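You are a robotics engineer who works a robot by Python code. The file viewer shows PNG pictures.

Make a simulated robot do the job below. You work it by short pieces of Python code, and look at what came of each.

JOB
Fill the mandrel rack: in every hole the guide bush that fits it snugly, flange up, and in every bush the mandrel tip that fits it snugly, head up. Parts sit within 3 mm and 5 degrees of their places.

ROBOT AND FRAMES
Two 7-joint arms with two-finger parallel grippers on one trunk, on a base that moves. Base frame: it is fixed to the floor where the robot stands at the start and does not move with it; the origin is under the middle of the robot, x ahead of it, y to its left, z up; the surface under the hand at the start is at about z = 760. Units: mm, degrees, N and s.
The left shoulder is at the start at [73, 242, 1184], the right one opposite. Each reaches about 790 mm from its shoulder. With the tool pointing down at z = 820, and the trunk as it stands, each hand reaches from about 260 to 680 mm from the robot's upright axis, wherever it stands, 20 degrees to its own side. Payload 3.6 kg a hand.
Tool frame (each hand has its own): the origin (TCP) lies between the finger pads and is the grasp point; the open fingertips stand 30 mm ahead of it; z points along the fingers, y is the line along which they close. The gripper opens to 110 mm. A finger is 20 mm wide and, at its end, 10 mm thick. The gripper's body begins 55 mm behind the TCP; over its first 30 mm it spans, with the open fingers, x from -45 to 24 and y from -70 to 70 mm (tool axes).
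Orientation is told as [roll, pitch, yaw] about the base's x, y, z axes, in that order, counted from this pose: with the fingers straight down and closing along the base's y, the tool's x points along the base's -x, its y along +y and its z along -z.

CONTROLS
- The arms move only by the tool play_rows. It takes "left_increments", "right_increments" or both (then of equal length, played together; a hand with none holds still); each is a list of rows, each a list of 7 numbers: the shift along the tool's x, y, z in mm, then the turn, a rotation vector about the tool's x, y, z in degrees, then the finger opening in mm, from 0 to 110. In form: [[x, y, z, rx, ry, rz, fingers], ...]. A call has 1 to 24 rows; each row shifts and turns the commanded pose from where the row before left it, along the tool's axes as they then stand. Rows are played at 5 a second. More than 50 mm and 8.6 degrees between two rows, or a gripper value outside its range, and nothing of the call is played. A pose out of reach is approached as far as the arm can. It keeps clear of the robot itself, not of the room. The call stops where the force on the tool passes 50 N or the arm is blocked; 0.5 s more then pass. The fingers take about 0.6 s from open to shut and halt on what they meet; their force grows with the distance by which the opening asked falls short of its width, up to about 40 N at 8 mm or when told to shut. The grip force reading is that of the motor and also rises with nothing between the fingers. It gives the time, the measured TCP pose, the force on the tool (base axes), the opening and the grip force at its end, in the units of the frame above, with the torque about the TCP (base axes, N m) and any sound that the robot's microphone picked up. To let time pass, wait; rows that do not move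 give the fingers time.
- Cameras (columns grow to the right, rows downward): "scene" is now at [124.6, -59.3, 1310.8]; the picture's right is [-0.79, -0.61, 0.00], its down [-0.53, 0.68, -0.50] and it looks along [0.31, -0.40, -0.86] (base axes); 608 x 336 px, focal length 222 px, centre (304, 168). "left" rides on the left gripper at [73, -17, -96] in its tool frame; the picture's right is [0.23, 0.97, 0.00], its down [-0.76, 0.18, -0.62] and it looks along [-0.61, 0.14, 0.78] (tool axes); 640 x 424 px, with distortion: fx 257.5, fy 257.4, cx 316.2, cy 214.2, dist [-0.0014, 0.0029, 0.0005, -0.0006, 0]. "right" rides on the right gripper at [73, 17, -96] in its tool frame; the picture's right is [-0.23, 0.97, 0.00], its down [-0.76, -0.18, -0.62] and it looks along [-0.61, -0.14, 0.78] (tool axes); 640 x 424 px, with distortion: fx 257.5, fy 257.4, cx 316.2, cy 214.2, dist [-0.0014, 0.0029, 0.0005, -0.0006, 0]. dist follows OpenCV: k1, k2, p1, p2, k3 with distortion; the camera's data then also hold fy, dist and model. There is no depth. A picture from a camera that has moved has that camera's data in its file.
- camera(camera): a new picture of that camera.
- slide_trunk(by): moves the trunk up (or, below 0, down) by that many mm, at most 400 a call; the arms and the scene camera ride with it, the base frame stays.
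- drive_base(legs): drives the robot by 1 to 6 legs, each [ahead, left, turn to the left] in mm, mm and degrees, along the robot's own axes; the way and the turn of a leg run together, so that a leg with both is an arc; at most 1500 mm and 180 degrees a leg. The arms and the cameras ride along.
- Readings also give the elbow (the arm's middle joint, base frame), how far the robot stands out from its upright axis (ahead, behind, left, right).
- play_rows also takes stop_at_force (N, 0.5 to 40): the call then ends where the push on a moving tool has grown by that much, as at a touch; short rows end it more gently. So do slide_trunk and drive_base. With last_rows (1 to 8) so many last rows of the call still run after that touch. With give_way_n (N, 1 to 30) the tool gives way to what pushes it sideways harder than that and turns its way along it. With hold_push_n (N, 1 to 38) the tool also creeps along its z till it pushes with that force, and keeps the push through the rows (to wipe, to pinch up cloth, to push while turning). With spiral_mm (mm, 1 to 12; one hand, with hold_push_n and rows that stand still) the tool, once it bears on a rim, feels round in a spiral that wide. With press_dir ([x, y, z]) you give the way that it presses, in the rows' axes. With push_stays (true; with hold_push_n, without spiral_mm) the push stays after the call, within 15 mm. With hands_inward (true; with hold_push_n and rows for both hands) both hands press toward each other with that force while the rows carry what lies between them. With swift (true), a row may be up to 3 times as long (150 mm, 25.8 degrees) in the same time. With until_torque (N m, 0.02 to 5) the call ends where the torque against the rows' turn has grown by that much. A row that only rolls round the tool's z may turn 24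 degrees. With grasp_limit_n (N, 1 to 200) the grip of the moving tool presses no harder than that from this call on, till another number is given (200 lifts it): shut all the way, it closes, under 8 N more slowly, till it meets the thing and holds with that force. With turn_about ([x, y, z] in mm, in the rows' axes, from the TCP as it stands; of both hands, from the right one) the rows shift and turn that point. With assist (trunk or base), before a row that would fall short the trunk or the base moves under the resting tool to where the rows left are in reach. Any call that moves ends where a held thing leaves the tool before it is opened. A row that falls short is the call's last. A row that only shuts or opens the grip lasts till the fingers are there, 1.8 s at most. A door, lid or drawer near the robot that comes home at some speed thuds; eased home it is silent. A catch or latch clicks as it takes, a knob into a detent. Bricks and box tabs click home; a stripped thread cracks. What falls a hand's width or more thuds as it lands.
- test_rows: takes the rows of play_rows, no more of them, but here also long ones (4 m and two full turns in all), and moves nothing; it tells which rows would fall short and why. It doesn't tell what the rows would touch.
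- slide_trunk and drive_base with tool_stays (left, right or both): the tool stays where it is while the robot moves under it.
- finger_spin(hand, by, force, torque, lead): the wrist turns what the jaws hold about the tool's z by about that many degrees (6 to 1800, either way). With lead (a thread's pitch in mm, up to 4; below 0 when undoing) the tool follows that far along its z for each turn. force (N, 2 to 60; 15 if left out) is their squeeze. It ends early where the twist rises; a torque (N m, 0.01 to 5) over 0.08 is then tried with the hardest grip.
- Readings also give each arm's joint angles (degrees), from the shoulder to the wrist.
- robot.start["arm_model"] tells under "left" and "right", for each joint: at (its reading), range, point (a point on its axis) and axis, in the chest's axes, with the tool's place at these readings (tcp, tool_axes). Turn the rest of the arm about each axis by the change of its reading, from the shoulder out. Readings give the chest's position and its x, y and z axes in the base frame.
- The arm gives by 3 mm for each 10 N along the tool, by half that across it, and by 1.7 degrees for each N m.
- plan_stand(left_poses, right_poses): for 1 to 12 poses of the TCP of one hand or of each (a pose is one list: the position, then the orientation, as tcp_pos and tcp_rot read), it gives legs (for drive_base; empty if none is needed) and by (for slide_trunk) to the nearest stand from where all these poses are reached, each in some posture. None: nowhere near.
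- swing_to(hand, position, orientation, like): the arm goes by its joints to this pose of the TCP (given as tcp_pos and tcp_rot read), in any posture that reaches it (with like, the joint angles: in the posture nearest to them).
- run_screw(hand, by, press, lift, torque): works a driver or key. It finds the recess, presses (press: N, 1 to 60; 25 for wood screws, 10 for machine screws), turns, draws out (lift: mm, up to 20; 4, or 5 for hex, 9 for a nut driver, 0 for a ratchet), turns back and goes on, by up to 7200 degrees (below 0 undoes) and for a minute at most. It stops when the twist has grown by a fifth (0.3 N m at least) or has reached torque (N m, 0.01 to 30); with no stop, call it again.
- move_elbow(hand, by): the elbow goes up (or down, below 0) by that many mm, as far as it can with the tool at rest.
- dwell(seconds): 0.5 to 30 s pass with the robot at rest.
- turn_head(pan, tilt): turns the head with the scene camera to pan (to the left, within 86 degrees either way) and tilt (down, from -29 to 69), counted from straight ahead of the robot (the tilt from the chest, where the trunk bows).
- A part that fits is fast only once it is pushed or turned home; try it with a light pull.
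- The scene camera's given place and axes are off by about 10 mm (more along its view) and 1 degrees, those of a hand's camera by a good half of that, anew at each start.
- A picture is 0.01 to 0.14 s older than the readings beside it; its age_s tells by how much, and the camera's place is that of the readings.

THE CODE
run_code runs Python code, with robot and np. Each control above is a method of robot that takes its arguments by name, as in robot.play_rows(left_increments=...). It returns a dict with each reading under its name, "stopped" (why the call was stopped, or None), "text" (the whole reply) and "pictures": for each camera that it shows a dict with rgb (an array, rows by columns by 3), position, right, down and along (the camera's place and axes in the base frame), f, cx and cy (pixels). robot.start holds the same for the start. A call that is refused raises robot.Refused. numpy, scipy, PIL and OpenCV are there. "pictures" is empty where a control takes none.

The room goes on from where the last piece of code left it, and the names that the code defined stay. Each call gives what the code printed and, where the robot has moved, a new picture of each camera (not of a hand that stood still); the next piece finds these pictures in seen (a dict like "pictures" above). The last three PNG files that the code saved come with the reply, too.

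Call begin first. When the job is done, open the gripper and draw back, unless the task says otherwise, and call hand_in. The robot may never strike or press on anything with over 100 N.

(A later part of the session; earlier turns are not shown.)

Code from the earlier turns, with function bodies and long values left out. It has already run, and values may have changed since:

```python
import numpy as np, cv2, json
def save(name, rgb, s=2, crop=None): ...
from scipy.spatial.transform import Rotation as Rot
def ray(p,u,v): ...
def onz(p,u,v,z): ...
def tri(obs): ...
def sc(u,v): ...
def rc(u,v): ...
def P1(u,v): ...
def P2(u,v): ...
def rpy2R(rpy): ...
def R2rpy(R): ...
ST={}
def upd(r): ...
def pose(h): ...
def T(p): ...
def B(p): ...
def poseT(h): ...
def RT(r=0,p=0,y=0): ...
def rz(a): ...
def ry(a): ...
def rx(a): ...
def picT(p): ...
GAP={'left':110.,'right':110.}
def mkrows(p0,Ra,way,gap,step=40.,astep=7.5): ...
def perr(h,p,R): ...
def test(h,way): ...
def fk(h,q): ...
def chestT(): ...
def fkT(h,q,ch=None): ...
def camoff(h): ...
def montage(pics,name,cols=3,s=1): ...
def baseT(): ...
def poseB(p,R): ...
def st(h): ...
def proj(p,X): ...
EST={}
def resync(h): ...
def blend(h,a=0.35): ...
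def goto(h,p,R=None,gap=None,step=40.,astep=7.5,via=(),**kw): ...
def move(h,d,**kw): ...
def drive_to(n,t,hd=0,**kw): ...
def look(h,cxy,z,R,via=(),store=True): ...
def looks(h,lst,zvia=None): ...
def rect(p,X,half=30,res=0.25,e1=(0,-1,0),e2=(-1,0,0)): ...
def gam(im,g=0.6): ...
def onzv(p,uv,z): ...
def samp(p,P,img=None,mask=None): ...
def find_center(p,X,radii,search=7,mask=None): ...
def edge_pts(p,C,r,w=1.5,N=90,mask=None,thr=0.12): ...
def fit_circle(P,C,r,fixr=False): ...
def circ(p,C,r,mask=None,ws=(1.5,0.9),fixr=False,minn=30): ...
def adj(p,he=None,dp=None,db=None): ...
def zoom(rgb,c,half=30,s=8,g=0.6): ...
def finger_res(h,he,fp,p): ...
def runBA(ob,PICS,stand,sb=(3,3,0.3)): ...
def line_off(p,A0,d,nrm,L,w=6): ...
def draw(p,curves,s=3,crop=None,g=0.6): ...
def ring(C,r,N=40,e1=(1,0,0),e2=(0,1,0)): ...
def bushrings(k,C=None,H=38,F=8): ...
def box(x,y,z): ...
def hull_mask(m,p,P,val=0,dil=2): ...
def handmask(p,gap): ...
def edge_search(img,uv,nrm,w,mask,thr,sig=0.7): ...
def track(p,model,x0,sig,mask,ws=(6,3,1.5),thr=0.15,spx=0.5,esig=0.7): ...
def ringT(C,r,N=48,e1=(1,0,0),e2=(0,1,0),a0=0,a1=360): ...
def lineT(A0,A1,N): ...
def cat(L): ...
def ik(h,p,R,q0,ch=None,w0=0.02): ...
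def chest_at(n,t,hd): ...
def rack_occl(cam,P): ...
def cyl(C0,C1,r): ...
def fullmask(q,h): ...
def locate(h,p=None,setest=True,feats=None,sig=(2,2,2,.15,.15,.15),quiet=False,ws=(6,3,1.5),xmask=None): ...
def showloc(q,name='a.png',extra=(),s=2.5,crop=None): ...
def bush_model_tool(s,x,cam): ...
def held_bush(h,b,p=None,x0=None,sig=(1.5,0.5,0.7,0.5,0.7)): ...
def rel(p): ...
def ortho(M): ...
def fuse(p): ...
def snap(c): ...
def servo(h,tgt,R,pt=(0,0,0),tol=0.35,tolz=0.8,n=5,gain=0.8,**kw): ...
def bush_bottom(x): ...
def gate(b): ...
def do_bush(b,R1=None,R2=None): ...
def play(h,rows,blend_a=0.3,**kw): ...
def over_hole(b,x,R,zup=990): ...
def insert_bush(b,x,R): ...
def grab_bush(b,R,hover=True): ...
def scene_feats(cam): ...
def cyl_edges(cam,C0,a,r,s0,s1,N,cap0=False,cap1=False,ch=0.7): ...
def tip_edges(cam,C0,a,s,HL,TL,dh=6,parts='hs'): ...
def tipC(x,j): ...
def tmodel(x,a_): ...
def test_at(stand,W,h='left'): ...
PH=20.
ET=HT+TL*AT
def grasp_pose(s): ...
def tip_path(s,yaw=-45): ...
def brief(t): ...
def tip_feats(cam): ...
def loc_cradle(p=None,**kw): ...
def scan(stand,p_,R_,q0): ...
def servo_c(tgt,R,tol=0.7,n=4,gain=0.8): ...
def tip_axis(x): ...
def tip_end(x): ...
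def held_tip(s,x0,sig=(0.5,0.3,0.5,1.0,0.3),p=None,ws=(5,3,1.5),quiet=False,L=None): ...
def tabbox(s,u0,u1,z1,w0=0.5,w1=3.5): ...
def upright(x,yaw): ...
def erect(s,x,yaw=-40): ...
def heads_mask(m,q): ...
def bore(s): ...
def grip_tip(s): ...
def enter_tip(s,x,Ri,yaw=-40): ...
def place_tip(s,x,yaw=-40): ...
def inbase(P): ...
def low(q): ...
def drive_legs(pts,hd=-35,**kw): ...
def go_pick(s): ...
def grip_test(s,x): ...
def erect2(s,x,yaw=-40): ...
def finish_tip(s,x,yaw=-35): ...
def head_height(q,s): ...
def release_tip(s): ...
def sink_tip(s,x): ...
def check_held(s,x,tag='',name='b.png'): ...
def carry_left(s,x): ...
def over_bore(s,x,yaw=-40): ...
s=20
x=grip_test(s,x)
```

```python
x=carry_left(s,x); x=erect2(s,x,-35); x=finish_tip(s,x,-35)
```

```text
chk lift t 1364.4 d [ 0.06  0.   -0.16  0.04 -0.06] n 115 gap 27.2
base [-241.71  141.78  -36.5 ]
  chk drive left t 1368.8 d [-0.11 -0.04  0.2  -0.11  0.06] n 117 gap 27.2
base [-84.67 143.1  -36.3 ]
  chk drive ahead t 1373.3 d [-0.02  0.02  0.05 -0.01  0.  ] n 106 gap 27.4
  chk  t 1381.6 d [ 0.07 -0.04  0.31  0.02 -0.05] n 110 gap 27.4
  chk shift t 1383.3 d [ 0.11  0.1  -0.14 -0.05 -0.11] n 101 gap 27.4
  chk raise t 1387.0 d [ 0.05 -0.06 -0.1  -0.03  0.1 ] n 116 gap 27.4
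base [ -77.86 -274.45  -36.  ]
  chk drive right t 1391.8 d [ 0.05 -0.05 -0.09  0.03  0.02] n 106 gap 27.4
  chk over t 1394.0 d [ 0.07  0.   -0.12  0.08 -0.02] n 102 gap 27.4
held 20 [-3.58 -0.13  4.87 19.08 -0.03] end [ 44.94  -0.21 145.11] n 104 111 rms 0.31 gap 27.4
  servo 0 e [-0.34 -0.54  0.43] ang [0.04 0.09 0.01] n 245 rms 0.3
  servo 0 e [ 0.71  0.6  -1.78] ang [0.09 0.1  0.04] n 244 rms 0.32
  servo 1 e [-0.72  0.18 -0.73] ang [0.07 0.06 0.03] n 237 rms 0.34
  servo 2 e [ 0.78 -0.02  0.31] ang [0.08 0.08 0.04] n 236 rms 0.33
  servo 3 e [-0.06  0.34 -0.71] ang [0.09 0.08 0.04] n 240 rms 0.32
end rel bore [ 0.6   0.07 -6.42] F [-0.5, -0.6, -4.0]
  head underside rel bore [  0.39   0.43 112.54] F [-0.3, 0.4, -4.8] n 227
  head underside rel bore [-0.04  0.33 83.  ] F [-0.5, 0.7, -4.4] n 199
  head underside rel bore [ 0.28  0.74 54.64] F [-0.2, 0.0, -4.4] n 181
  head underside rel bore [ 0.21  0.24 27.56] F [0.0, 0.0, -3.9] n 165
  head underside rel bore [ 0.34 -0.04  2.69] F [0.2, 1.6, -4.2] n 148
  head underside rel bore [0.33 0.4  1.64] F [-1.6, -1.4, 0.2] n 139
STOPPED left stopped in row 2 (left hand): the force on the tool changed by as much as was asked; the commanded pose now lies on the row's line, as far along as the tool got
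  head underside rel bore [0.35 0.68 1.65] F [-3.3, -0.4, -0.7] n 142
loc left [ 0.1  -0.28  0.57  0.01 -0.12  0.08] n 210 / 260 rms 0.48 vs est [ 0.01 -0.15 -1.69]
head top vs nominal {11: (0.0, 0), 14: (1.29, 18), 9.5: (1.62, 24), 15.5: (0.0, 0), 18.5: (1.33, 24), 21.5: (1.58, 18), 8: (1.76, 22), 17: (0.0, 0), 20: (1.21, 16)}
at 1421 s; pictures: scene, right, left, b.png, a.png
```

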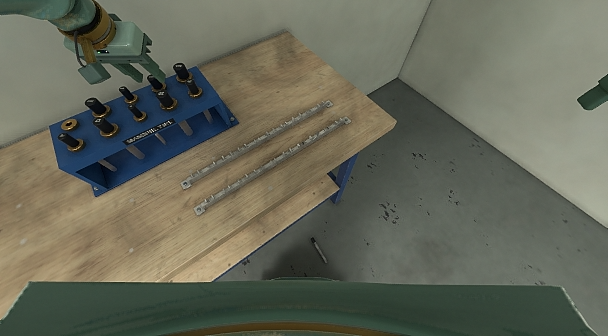

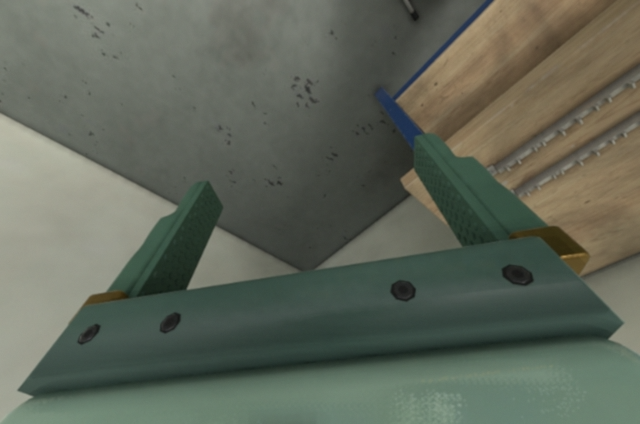

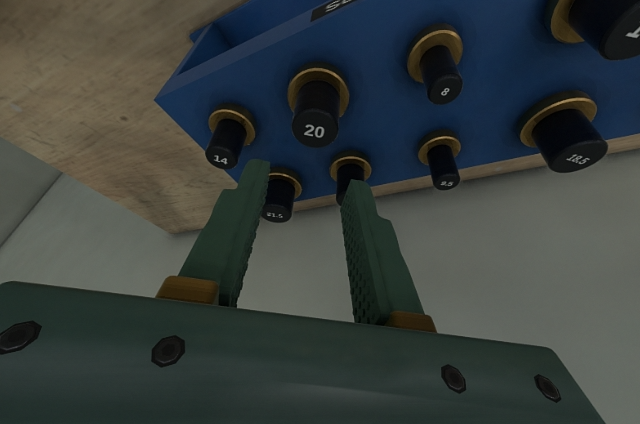

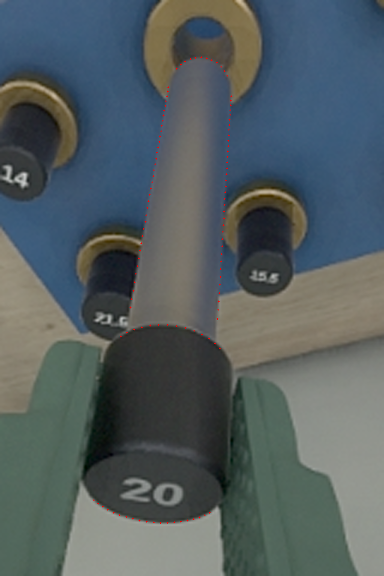

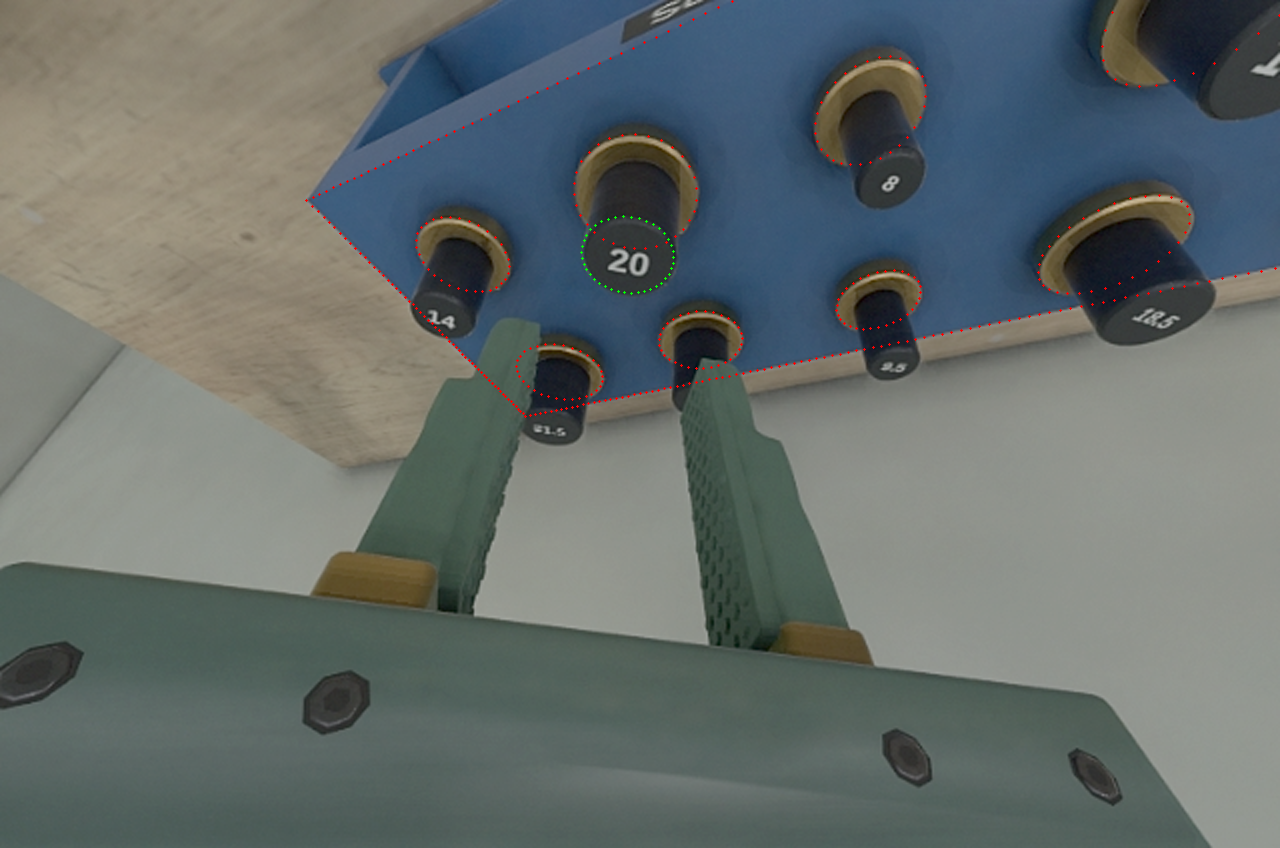

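```python
import inspect
print(ST.keys())
print(baseT())
```

```text
save (name, rgb, s=2, crop=None)
ray (p, u, v)
onz (p, u, v, z)
tri (obs)
sc (u, v)
rc (u, v)
P1 (u, v)
P2 (u, v)
rpy2R (rpy)
R2rpy (R)
upd (r)
pose (h)
T (p)
B (p)
poseT (h)
RT (r=0, p=0, y=0)
rz (a)
ry (a)
rx (a)
picT (p)
least_squares (fun, x0, jac='2-point', bounds=(-inf, inf), method='trf', ftol=1e-08, xtol=1e-08, gtol=1e-08, x_scale=None, loss='linear', f_scale=1.0, diff_step=None, tr_solver=None, tr_options=None, jac_sparsity=None, max_nfev=None, verbose=0, args=(), kwargs=None, callback=None, workers=None)
mkrows (p0, Ra, way, gap, step=40.0, astep=7.5)
perr (h, p, R)
goto (h, p, R=None, gap=None, step=40.0, astep=7.5, via=(), **kw)
test (h, way)
fk (h, q)
chestT ()
fkT (h, q, ch=None)
snap (c)
camoff (h)
look (h, cxy, z, R, via=(), store=True)
montage (pics, name, cols=3, s=1)
baseT ()
drive_to (n, t, hd=0, **kw)
poseB (p, R)
st (h)
proj (p, X)
resync (h)
blend (h, a=0.35)
move (h, d, **kw)
looks (h, lst, zvia=None)
map_coordinates (input, coordinates, output=None, order=3, mode='constant', cval=0.0, prefilter=True)
gaussian_filter (input, sigma, order=0, output=None, mode='reflect', cval=0.0, truncate=4.0, *, radius=None, axes=None)
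rect (p, X, half=30, res=0.25, e1=(0, -1, 0), e2=(-1, 0, 0))
gam (im, g=0.6)
onzv (p, uv, z)
samp (p, P, img=None, mask=None)
find_center (p, X, radii, search=7, mask=None)
edge_pts (p, C, r, w=1.5, N=90, mask=None, thr=0.12)
fit_circle (P, C, r, fixr=False)
circ (p, C, r, mask=None, ws=(1.5, 0.9), fixr=False, minn=30)
adj (p, he=None, dp=None, db=None)
runBA (ob, PICS, stand, sb=(3, 3, 0.3))
zoom (rgb, c, half=30, s=8, g=0.6)
finger_res (h, he, fp, p)
line_off (p, A0, d, nrm, L, w=6)
draw (p, curves, s=3, crop=None, g=0.6)
ring (C, r, N=40, e1=(1, 0, 0), e2=(0, 1, 0))
bushrings (k, C=None, H=38, F=8)
box (x, y, z)
hull_mask (m, p, P, val=0, dil=2)
handmask (p, gap)
edge_search (img, uv, nrm, w, mask, thr, sig=0.7)
track (p, model, x0, sig, mask, ws=(6, 3, 1.5), thr=0.15, spx=0.5, esig=0.7)
ringT (C, r, N=48, e1=(1, 0, 0), e2=(0, 1, 0), a0=0, a1=360)
lineT (A0, A1, N)
cat (L)
ik (h, p, R, q0, ch=None, w0=0.02)
chest_at (n, t, hd)
rack_occl (cam, P)
scene_feats (cam)
cyl (C0, C1, r)
fullmask (q, h)
locate (h, p=None, setest=True, feats=None, sig=(2, 2, 2, 0.15, 0.15, 0.15), quiet=False, ws=(6, 3, 1.5), xmask=None)
showloc (q, name='a.png', extra=(), s=2.5, crop=None)
bush_model_tool (s, x, cam)
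held_bush (h, b, p=None, x0=None, sig=(1.5, 0.5, 0.7, 0.5, 0.7))
grab_bush (b, R, hover=True)
rel (p)
ortho (M)
fuse (p)
servo (h, tgt, R, pt=(0, 0, 0), tol=0.35, tolz=0.8, n=5, gain=0.8, **kw)
bush_bottom (x)
over_hole (b, x, R, zup=990)
insert_bush (b, x, R)
do_bush (b, R1=None, R2=None)
gate (b)
_play (h, rows, blend_a=0.3, **kw)
cyl_edges (cam, C0, a, r, s0, s1, N, cap0=False, cap1=False, ch=0.7)
tip_edges (cam, C0, a, s, HL, TL, dh=6, parts='hs')
tipC (x, j)
tmodel (x, a_)
f (x)
tip_path (s, yaw=-45)
test_at (stand, W, h='left')
grasp_pose (s)
brief (t)
tip_feats (cam)
loc_cradle (p=None, **kw)
scan (stand, p_, R_, q0)
servo_c (tgt, R, tol=0.7, n=4, gain=0.8)
tip_axis (x)
tip_end (x)
held_tip (s, x0, sig=(0.5, 0.3, 0.5, 1.0, 0.3), p=None, ws=(5, 3, 1.5), quiet=False, L=None)
grip_tip (s)
tabbox (s, u0, u1, z1, w0=0.5, w1=3.5)
upright (x, yaw)
erect (s, x, yaw=-40)
heads_mask (m, q)
bore (s)
over_bore (s, x, yaw=-40)
sink_tip (s, x)
release_tip (s)
go_pick (s)
enter_tip (s, x, Ri, yaw=-40)
place_tip (s, x, yaw=-40)
inbase (P)
minimize (fun, x0, args=(), method=None, jac=None, hess=None, hessp=None, bounds=None, constraints=(), tol=None, callback=None, options=None)
low (q)
drive_legs (pts, hd=-35, **kw)
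check_held (s, x, tag='', name='b.png')
grip_test (s, x)
carry_left (s, x)
erect2 (s, x, yaw=-40)
finish_tip (s, x, yaw=-35)
head_height (q, s)
dict_keys(['stopped', 'clock', 'left_tcp_pos', 'left_tcp_rot', 'left_ft_force', 'left_wrist_torque', 'left_finger_gap', 'left_grip_force', 'left_joint angles', 'left_elbow', 'right_tcp_pos', 'right_tcp_rot', 'right_ft_force', 'right_wrist_torque', 'right_finger_gap', 'right_grip_force', 'right_joint angles', 'right_elbow', 'trunk travel left (down, up)', 'robot x, y, heading', 'stands out', 'chest position', 'chest axes', 'head pan, tilt', 'arm_model', "left joints allow a turn about the tool's z of", 'left_mean force', 'right_mean force', 'stopped in row 5 (left hand)', 'stopped in row 13 (left hand)', 'stopped in row 12 (left hand)', 'heard', 'stops so far', 'stopped in row 3 (left hand)', 'stopped in row 7 (left hand)', 'left hand out of reach, approached as far as the arm can', 'stopped in row 4 (left hand)', 'stopped in row 10 (left hand)', 'right hand out of reach, approached as far as the arm can', 'stopped in row 2 (left hand)'])
(np.float64(-77.89576971192442), np.float64(-274.3579578962251), -36.0)
at 1421 s; pictures: none, as the robot has not moved
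```

```python
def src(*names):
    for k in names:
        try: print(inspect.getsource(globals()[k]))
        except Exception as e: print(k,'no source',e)
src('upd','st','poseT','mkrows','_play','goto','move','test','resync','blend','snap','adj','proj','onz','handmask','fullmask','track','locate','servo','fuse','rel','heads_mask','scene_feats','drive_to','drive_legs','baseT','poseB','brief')
```

```text
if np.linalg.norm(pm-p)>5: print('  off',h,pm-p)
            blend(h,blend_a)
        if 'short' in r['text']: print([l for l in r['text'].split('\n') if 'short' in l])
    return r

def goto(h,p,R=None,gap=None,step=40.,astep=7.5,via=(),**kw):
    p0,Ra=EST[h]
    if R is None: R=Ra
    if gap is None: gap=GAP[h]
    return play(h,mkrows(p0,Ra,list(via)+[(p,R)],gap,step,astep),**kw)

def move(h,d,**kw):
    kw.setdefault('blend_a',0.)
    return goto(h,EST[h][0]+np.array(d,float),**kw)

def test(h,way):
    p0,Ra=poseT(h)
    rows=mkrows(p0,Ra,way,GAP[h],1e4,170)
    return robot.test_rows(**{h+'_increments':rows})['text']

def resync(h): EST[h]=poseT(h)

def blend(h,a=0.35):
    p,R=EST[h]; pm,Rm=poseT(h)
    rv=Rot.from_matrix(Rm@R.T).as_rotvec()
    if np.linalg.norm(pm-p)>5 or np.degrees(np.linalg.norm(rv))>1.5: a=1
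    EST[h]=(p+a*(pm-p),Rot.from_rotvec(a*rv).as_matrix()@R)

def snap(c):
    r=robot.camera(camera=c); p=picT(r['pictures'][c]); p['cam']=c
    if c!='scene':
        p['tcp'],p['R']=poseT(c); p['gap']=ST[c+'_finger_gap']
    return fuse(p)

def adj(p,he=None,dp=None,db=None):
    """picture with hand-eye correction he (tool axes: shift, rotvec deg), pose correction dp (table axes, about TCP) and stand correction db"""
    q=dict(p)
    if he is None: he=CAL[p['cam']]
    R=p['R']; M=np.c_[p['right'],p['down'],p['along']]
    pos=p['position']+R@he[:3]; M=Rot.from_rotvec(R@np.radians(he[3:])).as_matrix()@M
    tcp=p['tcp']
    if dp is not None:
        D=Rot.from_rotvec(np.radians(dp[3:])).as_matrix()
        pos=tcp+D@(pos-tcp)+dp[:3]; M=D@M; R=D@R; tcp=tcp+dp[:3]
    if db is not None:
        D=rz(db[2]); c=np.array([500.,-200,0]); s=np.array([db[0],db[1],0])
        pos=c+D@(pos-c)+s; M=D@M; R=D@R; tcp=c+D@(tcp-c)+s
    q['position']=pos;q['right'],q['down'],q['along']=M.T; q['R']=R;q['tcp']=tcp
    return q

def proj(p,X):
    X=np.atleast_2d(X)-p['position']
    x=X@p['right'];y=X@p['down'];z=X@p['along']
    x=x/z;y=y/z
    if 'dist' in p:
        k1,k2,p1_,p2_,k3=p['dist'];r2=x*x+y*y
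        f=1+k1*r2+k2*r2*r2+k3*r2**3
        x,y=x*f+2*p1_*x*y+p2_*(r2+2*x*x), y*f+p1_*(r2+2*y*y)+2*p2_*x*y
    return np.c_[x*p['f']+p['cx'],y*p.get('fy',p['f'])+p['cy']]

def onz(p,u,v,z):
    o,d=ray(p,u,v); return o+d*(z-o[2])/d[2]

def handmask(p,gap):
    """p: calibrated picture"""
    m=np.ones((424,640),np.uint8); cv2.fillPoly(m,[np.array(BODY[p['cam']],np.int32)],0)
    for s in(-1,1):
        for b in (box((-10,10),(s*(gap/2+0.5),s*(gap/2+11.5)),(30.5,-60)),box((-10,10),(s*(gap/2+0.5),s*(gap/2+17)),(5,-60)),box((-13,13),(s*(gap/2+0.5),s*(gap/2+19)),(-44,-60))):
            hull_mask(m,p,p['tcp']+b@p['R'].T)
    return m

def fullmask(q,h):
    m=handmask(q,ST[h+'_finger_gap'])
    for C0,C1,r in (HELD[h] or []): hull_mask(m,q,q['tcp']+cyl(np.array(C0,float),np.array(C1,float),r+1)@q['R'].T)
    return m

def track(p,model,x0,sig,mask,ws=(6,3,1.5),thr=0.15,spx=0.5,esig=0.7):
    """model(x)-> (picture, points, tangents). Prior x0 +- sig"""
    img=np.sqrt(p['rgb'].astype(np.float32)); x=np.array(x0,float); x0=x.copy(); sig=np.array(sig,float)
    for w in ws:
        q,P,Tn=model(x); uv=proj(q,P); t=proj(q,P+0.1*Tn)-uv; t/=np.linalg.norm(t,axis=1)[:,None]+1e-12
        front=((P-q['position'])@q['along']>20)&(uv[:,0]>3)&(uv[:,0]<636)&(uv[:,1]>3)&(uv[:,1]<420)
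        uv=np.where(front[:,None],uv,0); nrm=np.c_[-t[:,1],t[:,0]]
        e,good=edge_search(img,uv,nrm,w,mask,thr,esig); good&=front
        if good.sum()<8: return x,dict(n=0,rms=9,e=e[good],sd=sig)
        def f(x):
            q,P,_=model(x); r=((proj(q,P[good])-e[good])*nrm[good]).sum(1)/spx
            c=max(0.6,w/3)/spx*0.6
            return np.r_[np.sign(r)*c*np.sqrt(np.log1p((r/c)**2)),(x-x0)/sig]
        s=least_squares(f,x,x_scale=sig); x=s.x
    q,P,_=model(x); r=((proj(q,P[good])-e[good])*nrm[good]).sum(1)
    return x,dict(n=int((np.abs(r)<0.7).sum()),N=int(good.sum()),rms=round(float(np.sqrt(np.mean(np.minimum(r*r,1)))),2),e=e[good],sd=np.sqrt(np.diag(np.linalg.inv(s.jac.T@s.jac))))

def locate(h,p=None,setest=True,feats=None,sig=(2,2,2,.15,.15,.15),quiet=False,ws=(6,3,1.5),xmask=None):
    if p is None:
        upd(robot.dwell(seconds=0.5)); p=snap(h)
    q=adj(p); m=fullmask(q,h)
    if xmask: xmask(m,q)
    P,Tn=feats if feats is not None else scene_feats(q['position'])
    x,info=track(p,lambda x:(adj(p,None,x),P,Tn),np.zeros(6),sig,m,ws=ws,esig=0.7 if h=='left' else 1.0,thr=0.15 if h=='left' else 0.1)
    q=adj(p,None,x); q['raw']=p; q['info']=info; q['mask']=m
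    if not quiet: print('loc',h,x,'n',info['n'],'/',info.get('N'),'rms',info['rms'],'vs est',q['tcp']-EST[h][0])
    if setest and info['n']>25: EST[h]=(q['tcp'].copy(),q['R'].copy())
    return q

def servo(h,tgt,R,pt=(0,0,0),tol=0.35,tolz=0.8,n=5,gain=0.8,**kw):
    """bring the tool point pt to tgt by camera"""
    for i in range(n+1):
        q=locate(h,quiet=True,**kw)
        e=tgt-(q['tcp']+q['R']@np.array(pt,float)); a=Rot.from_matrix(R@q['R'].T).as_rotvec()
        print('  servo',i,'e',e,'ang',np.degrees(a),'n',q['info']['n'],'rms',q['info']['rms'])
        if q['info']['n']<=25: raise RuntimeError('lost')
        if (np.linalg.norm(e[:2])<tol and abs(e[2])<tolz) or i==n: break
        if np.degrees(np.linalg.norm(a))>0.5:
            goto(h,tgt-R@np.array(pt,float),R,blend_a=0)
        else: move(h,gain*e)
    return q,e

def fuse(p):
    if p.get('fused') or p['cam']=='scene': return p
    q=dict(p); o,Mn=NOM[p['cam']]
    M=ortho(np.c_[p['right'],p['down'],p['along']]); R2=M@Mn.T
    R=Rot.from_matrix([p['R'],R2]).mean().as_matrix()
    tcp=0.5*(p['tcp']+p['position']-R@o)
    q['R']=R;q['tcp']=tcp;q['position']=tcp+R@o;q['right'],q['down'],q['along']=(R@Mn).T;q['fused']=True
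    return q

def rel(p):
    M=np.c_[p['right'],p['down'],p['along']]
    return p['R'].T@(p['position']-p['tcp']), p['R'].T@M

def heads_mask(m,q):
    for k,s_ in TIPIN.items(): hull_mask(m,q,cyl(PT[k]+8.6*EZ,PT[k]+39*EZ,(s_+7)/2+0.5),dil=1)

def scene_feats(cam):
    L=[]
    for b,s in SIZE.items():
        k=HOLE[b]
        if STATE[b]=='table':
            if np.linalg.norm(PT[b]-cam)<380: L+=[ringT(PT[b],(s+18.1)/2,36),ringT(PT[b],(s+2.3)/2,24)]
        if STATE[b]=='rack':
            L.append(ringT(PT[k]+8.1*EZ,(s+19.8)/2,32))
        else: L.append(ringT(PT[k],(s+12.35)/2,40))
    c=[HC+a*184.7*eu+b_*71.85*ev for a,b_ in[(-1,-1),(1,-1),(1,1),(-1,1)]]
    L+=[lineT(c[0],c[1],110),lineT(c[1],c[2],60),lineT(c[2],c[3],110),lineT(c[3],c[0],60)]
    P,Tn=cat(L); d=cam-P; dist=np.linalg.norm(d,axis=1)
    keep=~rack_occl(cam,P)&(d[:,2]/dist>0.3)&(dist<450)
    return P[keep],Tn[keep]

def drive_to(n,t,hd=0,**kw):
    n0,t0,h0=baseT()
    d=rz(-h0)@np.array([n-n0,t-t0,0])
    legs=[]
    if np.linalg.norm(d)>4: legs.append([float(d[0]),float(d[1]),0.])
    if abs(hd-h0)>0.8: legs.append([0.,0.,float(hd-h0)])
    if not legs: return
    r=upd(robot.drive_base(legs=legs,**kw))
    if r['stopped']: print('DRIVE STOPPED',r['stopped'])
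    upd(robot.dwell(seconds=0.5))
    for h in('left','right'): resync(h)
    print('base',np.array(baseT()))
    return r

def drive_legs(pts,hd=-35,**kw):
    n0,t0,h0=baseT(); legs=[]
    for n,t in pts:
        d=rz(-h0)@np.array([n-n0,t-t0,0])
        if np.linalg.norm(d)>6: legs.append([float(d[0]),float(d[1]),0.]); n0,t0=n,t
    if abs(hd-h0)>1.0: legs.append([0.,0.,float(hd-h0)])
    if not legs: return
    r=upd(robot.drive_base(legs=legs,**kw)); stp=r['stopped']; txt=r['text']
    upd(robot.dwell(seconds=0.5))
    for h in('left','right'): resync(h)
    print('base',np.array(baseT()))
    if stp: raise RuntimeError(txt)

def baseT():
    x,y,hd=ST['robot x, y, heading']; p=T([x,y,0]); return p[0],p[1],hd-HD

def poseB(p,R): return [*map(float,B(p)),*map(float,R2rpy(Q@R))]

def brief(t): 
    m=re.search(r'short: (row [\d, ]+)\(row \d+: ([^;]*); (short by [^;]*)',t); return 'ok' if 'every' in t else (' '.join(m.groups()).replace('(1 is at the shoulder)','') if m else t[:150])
at 1421 s; pictures: none, as the robot has not moved
```

```python
goto('left',EST['left'][0]+[-60,0,60],step=25)
drive_legs([(-400,-230)],0)
def RS(h,lam=8,pitch=0,yaw=0):
    sg=1 if h=='left' else -1
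    return rz(yaw)@rx(-sg*lam)@RT(0,-PH-pitch,0)
def rb(a,l,z):
    n0,t0,hd=baseT(); return np.array([n0,t0,0])+rz(hd)@np.array([a,l,z],float)
print(st('left'),st('right'))
for h,sg in(('left',1),('right',-1)):
    R=RS(h); print(h,brief(test(h,[(rb(420,sg*170,850)-R@ET,R)])))
for a in (350,400,450,500,550):
    L=[poseB(rb(a,sg*84,2)-RS(h)@ET,RS(h)) for h,sg in(('left',1),('right',-1))]
    r=robot.plan_stand(left_poses=[L[0]],right_poses=[L[1]]); print(a,r['text'][:300])
R=RT(0,0,0)
for z in (40,60,80,100):
    r=robot.plan_stand(left_poses=[poseB(rb(300,242,z),R)]); print('direct',z,r['text'][:200])
```

```text
base [-407.94 -228.67   -0.7 ]
[  94.04   64.09 1058.1    -0.2   -19.1     0.4 ] [ -48.69 -669.38 1116.6    -0.      0.1    -0.6 ]
left ok
right ok
350 legs: None
by: None
400 legs: None
by: None
450 legs: None
by: None
500 legs: None
by: None
550 legs: None
by: None
direct 40 legs: None
by: None
direct 60 legs: None
by: None
direct 80 legs: None
by: None
direct 100 legs: None
by: None
at 1427 s; pictures: scene, right, left
```

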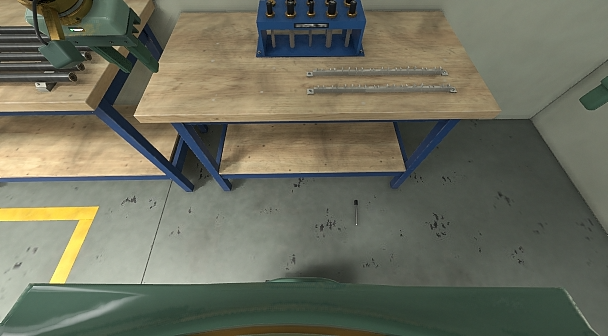

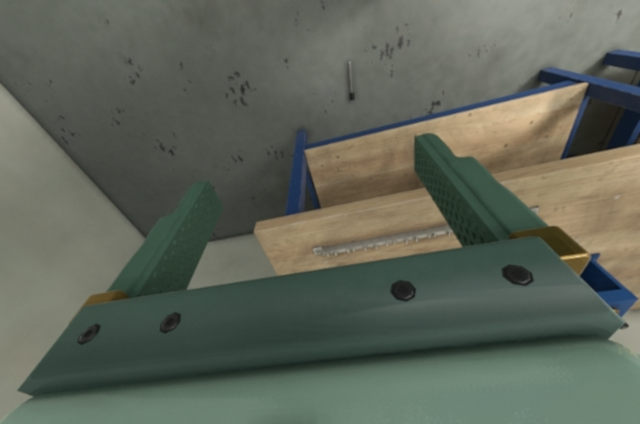

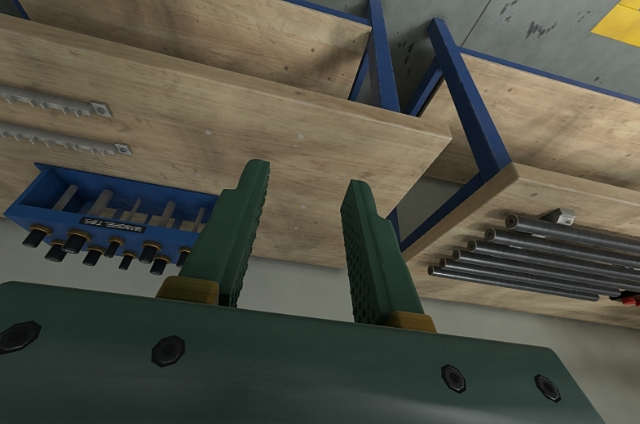

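```python
HH=('left','right'); SG={'left':1,'right':-1}
def rows2(W,gaps=None,step=30.,astep=6.):
    """W: list of {h:(p,R)}; equal-length rows for both hands"""
    out={h:[] for h in HH}; cur={h:EST[h] for h in HH}
    for w in W:
        n=1
        for h in HH:
            p1,Rb=w.get(h,cur[h]); p0,Ra=cur[h]
            n=max(n,int(np.ceil(np.linalg.norm(np.array(p1)-p0)/step-1e-9)),int(np.ceil(np.degrees(Rot.from_matrix(Ra.T@Rb).magnitude())/astep-1e-9)))
        for h in HH:
            p1,Rb=w.get(h,cur[h]); p0,Ra=cur[h]; p1=np.array(p1,float)
            rv=Rot.from_matrix(Ra.T@Rb).as_rotvec(); Rc=Ra; g=(gaps or GAP)[h]
            for i in range(n):
                out[h].append([*map(float,Rc.T@((p1-p0)/n)),*map(float,np.degrees(rv/n)),float(g)]); Rc=Rc@Rot.from_rotvec(rv/n).as_matrix()
            cur[h]=(p1,Rb)
    return out
def play2(rows,blend_a=0.,**kw):
    for i in range(0,len(rows['left']),24):
        rr={h:rows[h][i:i+24] for h in HH}
        r=upd(robot.play_rows(left_increments=rr['left'],right_increments=rr['right'],**kw))
        for h in HH:
            p,R=EST[h]
            for w in rr[h]:
                p=p+R@np.array(w[:3]); R=R@Rot.from_rotvec(np.radians(w[3:6])).as_matrix()
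            EST[h]=(p,R); GAP[h]=rr[h][-1][6]
        snd=[l for l in r['text'].split('\n') if 'sound' in l or 'heard' in l or 'short' in l or 'out of reach' in l]
        if snd: print(snd)
        if r['stopped']:
            for h in HH: resync(h)
            if 'as much as was asked' in r['stopped'] or 'hold_push_n' in kw: print('STOPPED',r['stopped']); return r
            raise RuntimeError(r['text'])
        if blend_a:
            for h in HH: blend(h,blend_a)
    return r
def goto2(W,gaps=None,step=30.,astep=6.,blend_a=0.,**kw):
    if isinstance(W,dict): W=[W]
    return play2(rows2(W,gaps,step,astep),blend_a,**kw)
def test2(W):
    if isinstance(W,dict): W=[W]
    r=rows2(W,None,1e4,170); return robot.test_rows(left_increments=r['left'],right_increments=r['right'])['text']
def pair(a,w,z,lam=8,pitch=0,l0=0):
    hd=baseT()[2]
    return {h:(rb(a,l0+SG[h]*w,z)-RS(h,lam,pitch,hd)@ET,RS(h,lam,pitch,hd)) for h in HH}
W=pair(420,170,750); print(test2(W))
goto2(W,gaps={'left':28,'right':28},blend_a=0.3)
for h in HH: print(h,st(h),ST[h+'_joint angles'],T(ST[h+'_elbow']))
print(ST['trunk travel left (down, up)'],chestT())
```

```text
every row is in reach
left [  7.91 -41.46 902.6   -8.6  -20.     2.3 ] [106.3, 52.5, -122.0, 132.7, 72.3, -69.3, 112.4] [-120.32  243.35 1195.2 ]
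right [   2.64 -428.3   901.6     8.6   -19.9    -3.6 ] [-55.7, 139.0, 35.2, 132.5, 64.0, -51.6, 120.8] [-111.63 -666.55 1263.9 ]
[-299.0, 464.0] (array([-355.95, -228.69, 1185.9 ]), array([[ 0.99,  0.01,  0.15],
       [-0.01,  1.  , -0.  ],
       [-0.15, -0.  ,  0.99]]))
at 1429 s; pictures: scene, right, left
```

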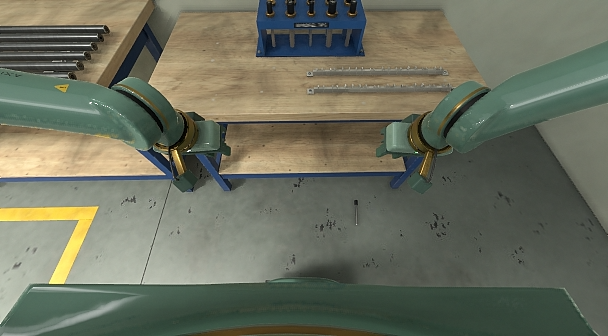

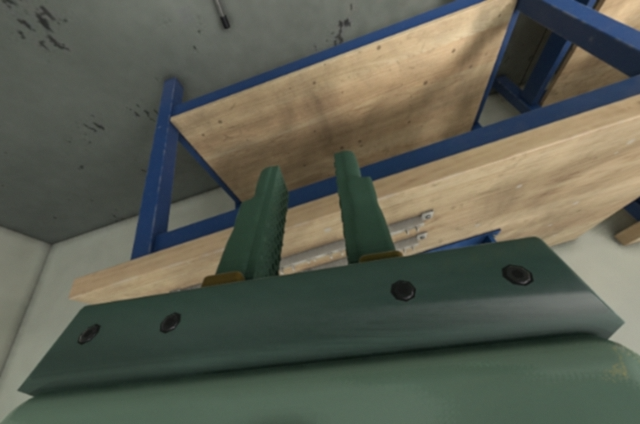

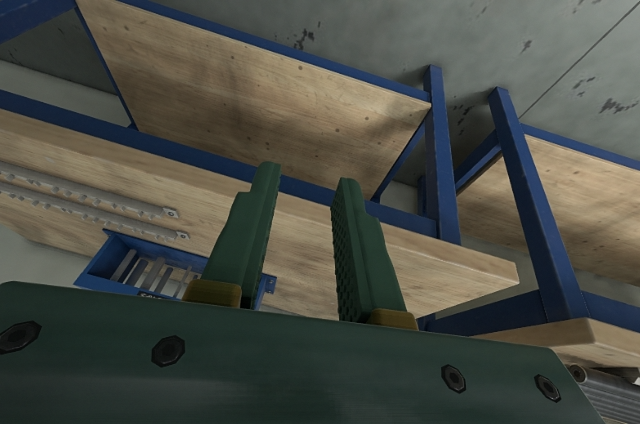

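```python
W=pair(420,170,750); p,R=W['right']; pb=poseB(p,R)
r=upd(robot.swing_to(hand='right',position=pb[:3],orientation=pb[3:],like=list(ST['left_joint angles'])))
print(r['stopped'])
for h in HH: resync(h); print(h,st(h),ST[h+'_joint angles'],T(ST[h+'_elbow']))
for h in HH: print(fkT(h,ST[h+'_joint angles'])[2].round())
```

```text
Traceback (most recent call last):
  File "code99", line 2, in <module>
    r=upd(robot.swing_to(hand='right',position=pb[:3],orientation=pb[3:],like=list(ST['left_joint angles'])))
          ~~~~~~~~~~~~~~^^^^^^^^^^^^^^^^^^^^^^^^^^^^^^^^^^^^^^^^^^^^^^^^^^^^^^^^^^^^^^^^^^^^^^^^^^^^^^^^^^^^
Refused: it found no way there; nothing moved
at 1429 s; pictures: scene
```

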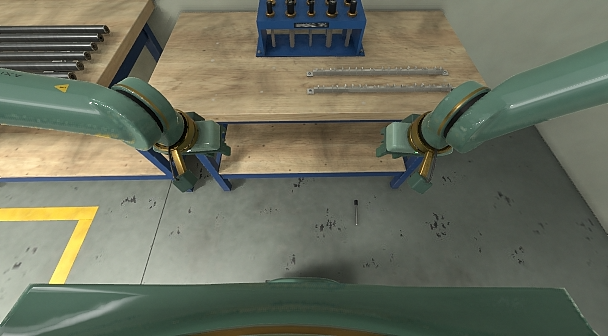

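```python
qa=np.array(ST['right_joint angles']); qb=np.array(ST['left_joint angles'])
for f in np.linspace(0,1,9): print(f,fkT('right',qa+(qb-qa)*f)[0].round(),fkT('right',qa+(qb-qa)*f)[2][3].round())
qm=(qa+qb)/2; p,R,_=fkT('right',qm); pb=poseB(p,R)
r=upd(robot.swing_to(hand='right',position=pb[:3],orientation=pb[3:],like=[float(v) for v in qm])); print(r['stopped'],ST['right_joint angles'])
p,R=W['right']; pb=poseB(p,R)
r=upd(robot.swing_to(hand='right',position=pb[:3],orientation=pb[3:],like=[float(v) for v in qb])); print(r['stopped'])
for h in HH: resync(h); print(h,st(h),ST[h+'_joint angles'],T(ST[h+'_elbow']))
```

```text
0.0 [   2. -427.  903.] [-110. -665. 1269.]
0.125 [  22. -558.  940.] [-184. -713. 1307.]
0.25 [   1. -644.  956.] [-259. -749. 1301.]
0.375 [ -25. -669.  939.] [-312. -773. 1259.]
0.5 [ -32. -637.  908.] [-326. -783. 1200.]
0.625 [ -22. -568.  888.] [-301. -779. 1149.]
0.75 [ -10. -490.  886.] [-246. -764. 1125.]
0.875 [  -5. -435.  894.] [-183. -738. 1141.]
1.0 [   2. -425.  905.] [-133. -705. 1196.]
None [21.6, 95.5, -40.4, 132.2, 67.4, -60.3, 117.3]
None
left [  8.11 -41.7  902.2   -8.7  -19.9    2.3 ] [107.6, 51.9, -123.5, 132.6, 72.0, -68.4, 112.7] [-118.81  242.55 1199.4 ]
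right [   4.6  -425.67  900.8     8.5   -20.     -3.6 ] [103.6, 53.3, -119.2, 132.2, 72.6, -70.7, 111.0] [-135.37 -706.56 1181.8 ]
at 1435 s; pictures: scene
```

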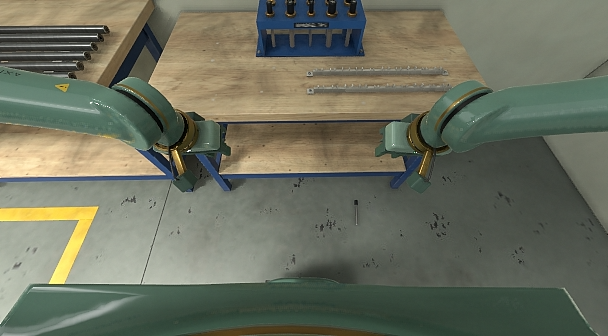

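```python
W=pair(420,170,480); print(test2(W))
goto2(W,blend_a=0.3)
for h in HH: print(h,st(h),ST[h+'_joint angles'],T(ST[h+'_elbow']))
r=upd(robot.slide_trunk(by=-300)); print(r['text'])
for h in HH: resync(h); print(h,st(h),ST[h+'_joint angles'],T(ST[h+'_elbow']))
for a in (330,360,400,440,480):
  for pitch in (0,):
    print(a,pitch,test2([pair(a,170,100,8,pitch),pair(a,84,2,8,pitch)])[:700])
```

```text
every row is in reach
left [  6.38 -41.96 630.8   -8.4  -19.8    2.3 ] [66.7, 34.2, -123.2, 89.6, 31.8, -43.4, 117.3] [-112.3   167.96 1025.5 ]
right [   2.95 -427.2   630.5     8.6   -19.7    -3.5 ] [65.2, 35.3, -120.8, 89.5, 32.3, -43.5, 114.6] [-125.25 -634.2  1025.  ]
clock: 1441.9
left_tcp_pos: [-8.8, -42.4, 329.8]
left_tcp_rot: [-8.2, -19.7, -20.1]
left_ft_force: [-0.1, 0.7, -0.4]
left_wrist_torque: [0.02, 0.01, 0.05]
left_finger_gap: 28.2
left_grip_force: 0.0
left_joint angles: [29.6, 43.3, -59.7, 108.6, 20.9, -63.9, 86.4]
left_elbow: [-100.8, 263.7, 631.9]
right_tcp_pos: [-157.6, -394.9, 332.2]
right_tcp_rot: [8.5, -19.4, -25.6]
right_ft_force: [0.1, -0.2, -0.3]
right_wrist_torque: [0.0, 0.04, 0.01]
right_finger_gap: 28.6
right_grip_force: 0.1
right_joint angles: [29.0, 43.2, -58.6, 109.0, 21.8, -64.0, 85.5]
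right_elbow: [-442.2, -540.8, 631.4]
trunk travel left (down, up): [0.0, 763.0]
robot x, y, heading: [-463.9, -59.2, -22.7]
stands out: [438.0, 321.0, 512.0, 512.0]
chest position: [-294.0, -129.2, 886.7]
chest axes: [[0.7897, -0.3303, -0.517], [0.3859, 0.9225, 0.0], [0.477, -0.1995, 0.856]]
head pan, tilt: [0.0, 60.0]
stops so far: 1, the hardest at 56 N
left [  7.72 -42.61 329.8   -8.2  -19.7    1.9 ] [29.6, 43.3, -59.7, 108.6, 20.9, -63.9, 86.4] [-192.24  206.74  631.9 ]
right [   1.81 -425.18  332.2     8.5   -19.4    -3.6 ] [29.0, 43.2, -58.6, 109.0, 21.8, -64.0, 85.5] [-207.41 -667.07  631.4 ]
330 0 left hand would fall short: row 2 (row 2: the arm would meet the robot's body; short by 64.0 mm and 0.0 degrees; no clear posture reaches the last pose from here; it does with the base 0.0 mm ahead and -100.0 to the left; with assist the robot looks for a place from which the rows are in reach)
right hand would fall short: row 2 (row 2: the arm would meet the robot's body; short by 62.0 mm and 0.0 degrees; no clear posture reaches the last pose from here; it does with the base 0.0 mm ahead and 100.0 to the left; with assist the robot looks for a place from which the rows are in reach)
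360 0 left hand would fall short: row 2 (row 2: the arm would meet the robot's body; short by 41.0 mm and 0.0 degrees; no clear posture reaches the last pose from here; it does with the base 0.0 mm ahead and -100.0 to the left; with assist the robot looks for a place from which the rows are in reach)
right hand would fall short: row 2 (row 2: the arm would meet the robot's body; short by 35.0 mm and 0.0 degrees; no clear posture reaches the last pose from here; it does with the base 0.0 mm ahead and 100.0 to the left; with assist the robot looks for a place from which the rows are in reach)
400 0 every row is in reach
440 0 every row is in reach
480 0 every row is in reach
at 1442 s; pictures: scene, right, left
```

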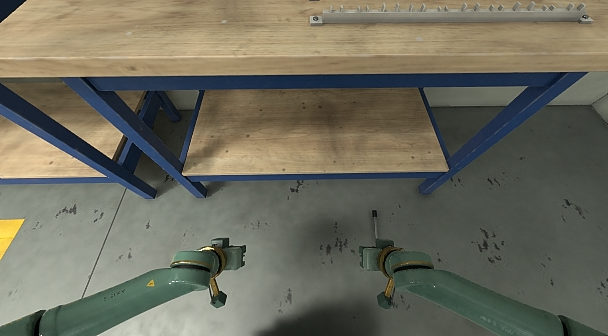

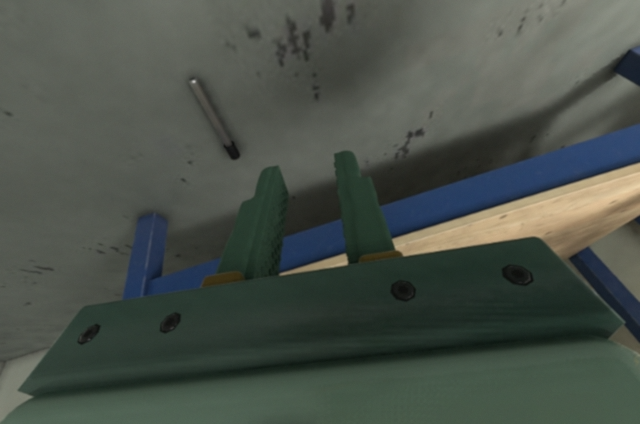

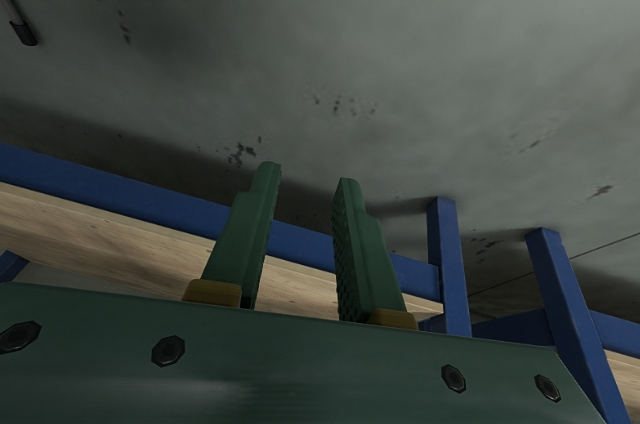

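```python
for a in (500,520,540,560):
    print(a,brief(test2([pair(a,170,100),pair(a,84,2)])))
for (a,l) in ((206,380),(250,330),(320,242)):
    for z in (60,80,100):
        print('direct',a,l,z,brief(test('left',[(rb(a,l,300),RT(0,0,90)),(rb(a,l,z),RT(0,0,90))])))
goto2([pair(440,170,100),pair(440,84,2)],step=20)
def ends():
    upd(robot.dwell(seconds=0.5)); E={h:poseT(h)[0]+poseT(h)[1]@ET for h in HH}
    n0,t0,hd=baseT(); f=lambda P: rz(-hd)@(P-[n0,t0,0])
    print('L',f(E['left']),'R',f(E['right']),'d',f(E['left'])-f(E['right']),'q',ST['left_joint angles'],'trunk',ST['trunk travel left (down, up)'])
    return E
ends()
p=snap('scene'); pl=snap('left'); pr=snap('right'); montage([p,pl,pr],'a.png',2)
for by in (30,70,100,100,200,200):
    r=upd(robot.slide_trunk(by=by)); print(by,r['stopped'],ST['clock']); ends()
for h in HH: resync(h)
```

```text
500 ok
520 row 2  the arm is stretched short by 12.0 mm and 0.0 degrees
540 row 2  the arm is stretched short by 23.0 mm and 0.0 degrees
560 row 2  the arm is stretched short by 33.0 mm and 0.0 degrees
direct 206 380 60 row 2  the arm is stretched short by 42.0 mm and 0.0 degrees
direct 206 380 80 row 2  the arm is stretched short by 20.0 mm and 0.0 degrees
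direct 206 380 100 ok
direct 250 330 60 row 2  the arm is stretched short by 29.0 mm and 0.0 degrees
direct 250 330 80 row 2  the arm is stretched short by 8.0 mm and 0.0 degrees
direct 250 330 100 ok
direct 320 242 60 row 2  the arm is stretched short by 31.0 mm and 0.0 degrees
direct 320 242 80 row 2  the arm is stretched short by 10.0 mm and 0.0 degrees
direct 320 242 100 ok
L [437.85  86.67   3.59] R [443.13 -85.15   0.14] d [ -5.29 171.83   3.44] q [39.0, 7.5, -63.7, 42.9, -3.1, -28.6, 82.3] trunk [0.0, 763.0]
30 None 1446.5
L [437.88  85.94  31.64] R [441.74 -83.23  31.04] d [ -3.86 169.17   0.6 ] q [30.3, -2.8, -27.1, 38.1, -4.8, -23.5, 43.5] trunk [-30.0, 733.0]
70 None 1448.4
L [439.36  85.06 101.56] R [440.75 -83.24 101.12] d [ -1.38 168.3    0.43] q [32.6, -9.1, -9.1, 23.2, -8.2, -16.5, 26.1] trunk [-100.0, 663.0]
100 None 1450.9
L [493.95  85.43 241.67] R [504.2  -84.05 245.38] d [-10.25 169.48  -3.71] q [35.7, -10.7, 0.5, 14.6, -15.4, -11.6, 22.2] trunk [-200.0, 564.0]
100 None 1453.2
L [540.68  86.13 386.34] R [550.24 -83.59 392.04] d [ -9.55 169.72  -5.7 ] q [37.0, -10.9, 3.5, 11.6, -19.4, -10.0, 22.9] trunk [-300.0, 464.0]
200 None 1456.7
L [586.27  85.55 650.04] R [596.77 -83.71 656.32] d [-10.5  169.27  -6.28] q [36.5, -11.4, 7.0, 12.7, -17.8, -11.0, 18.1] trunk [-500.0, 264.0]
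200 None 1460.2
L [594.76  85.13 864.38] R [604.53 -83.36 870.12] d [ -9.77 168.49  -5.74] q [36.6, -11.6, 9.6, 12.2, -19.3, -10.5, 16.9] trunk [-700.0, 64.0]
at 1461 s; pictures: scene, right, left, a.png
```

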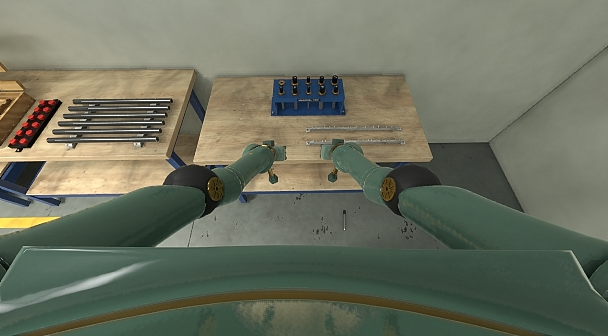

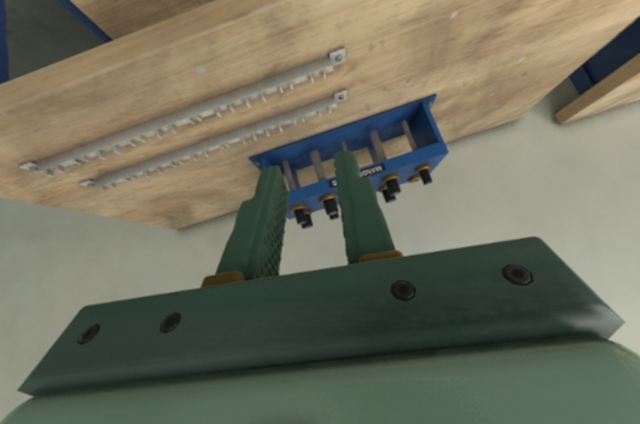

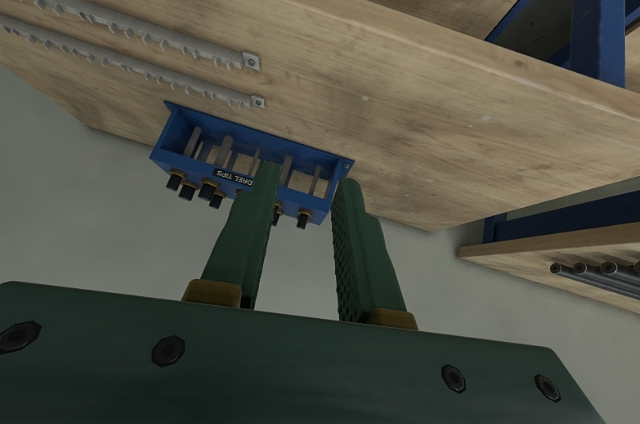

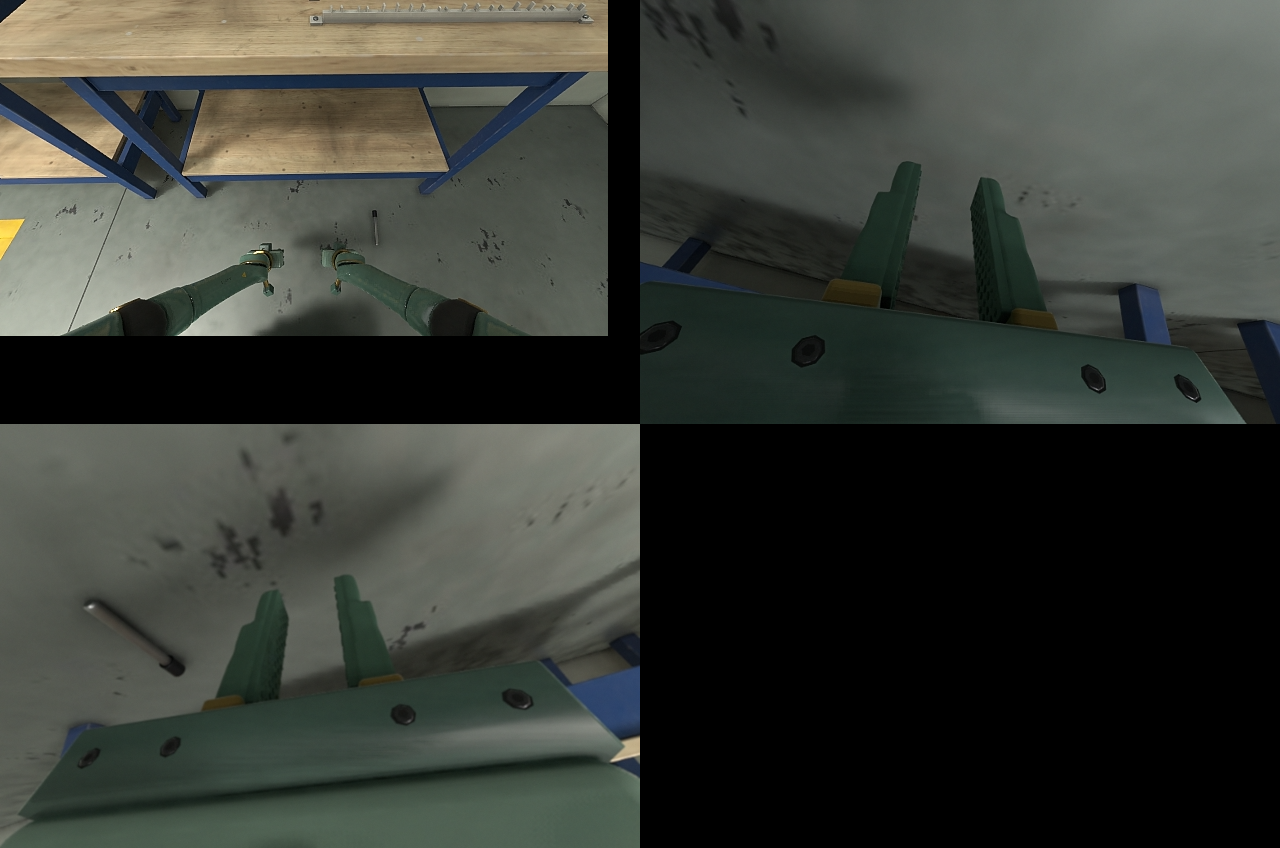

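```python
im1=zoom(pr['rgb'],(130,212),60,6)
im2=zoom(seen['left']['rgb'],(250,180),110,4)
montage([im1,im2],'a.png',2)
for h in HH: print(st(h))
```

```text
[ 132.18 -128.55 1004.6    -9.9   -39.3     2.8 ]
[ 136.4  -339.74 1009.2     9.8   -40.5    -4.3 ]
at 1461 s; pictures: a.png
```

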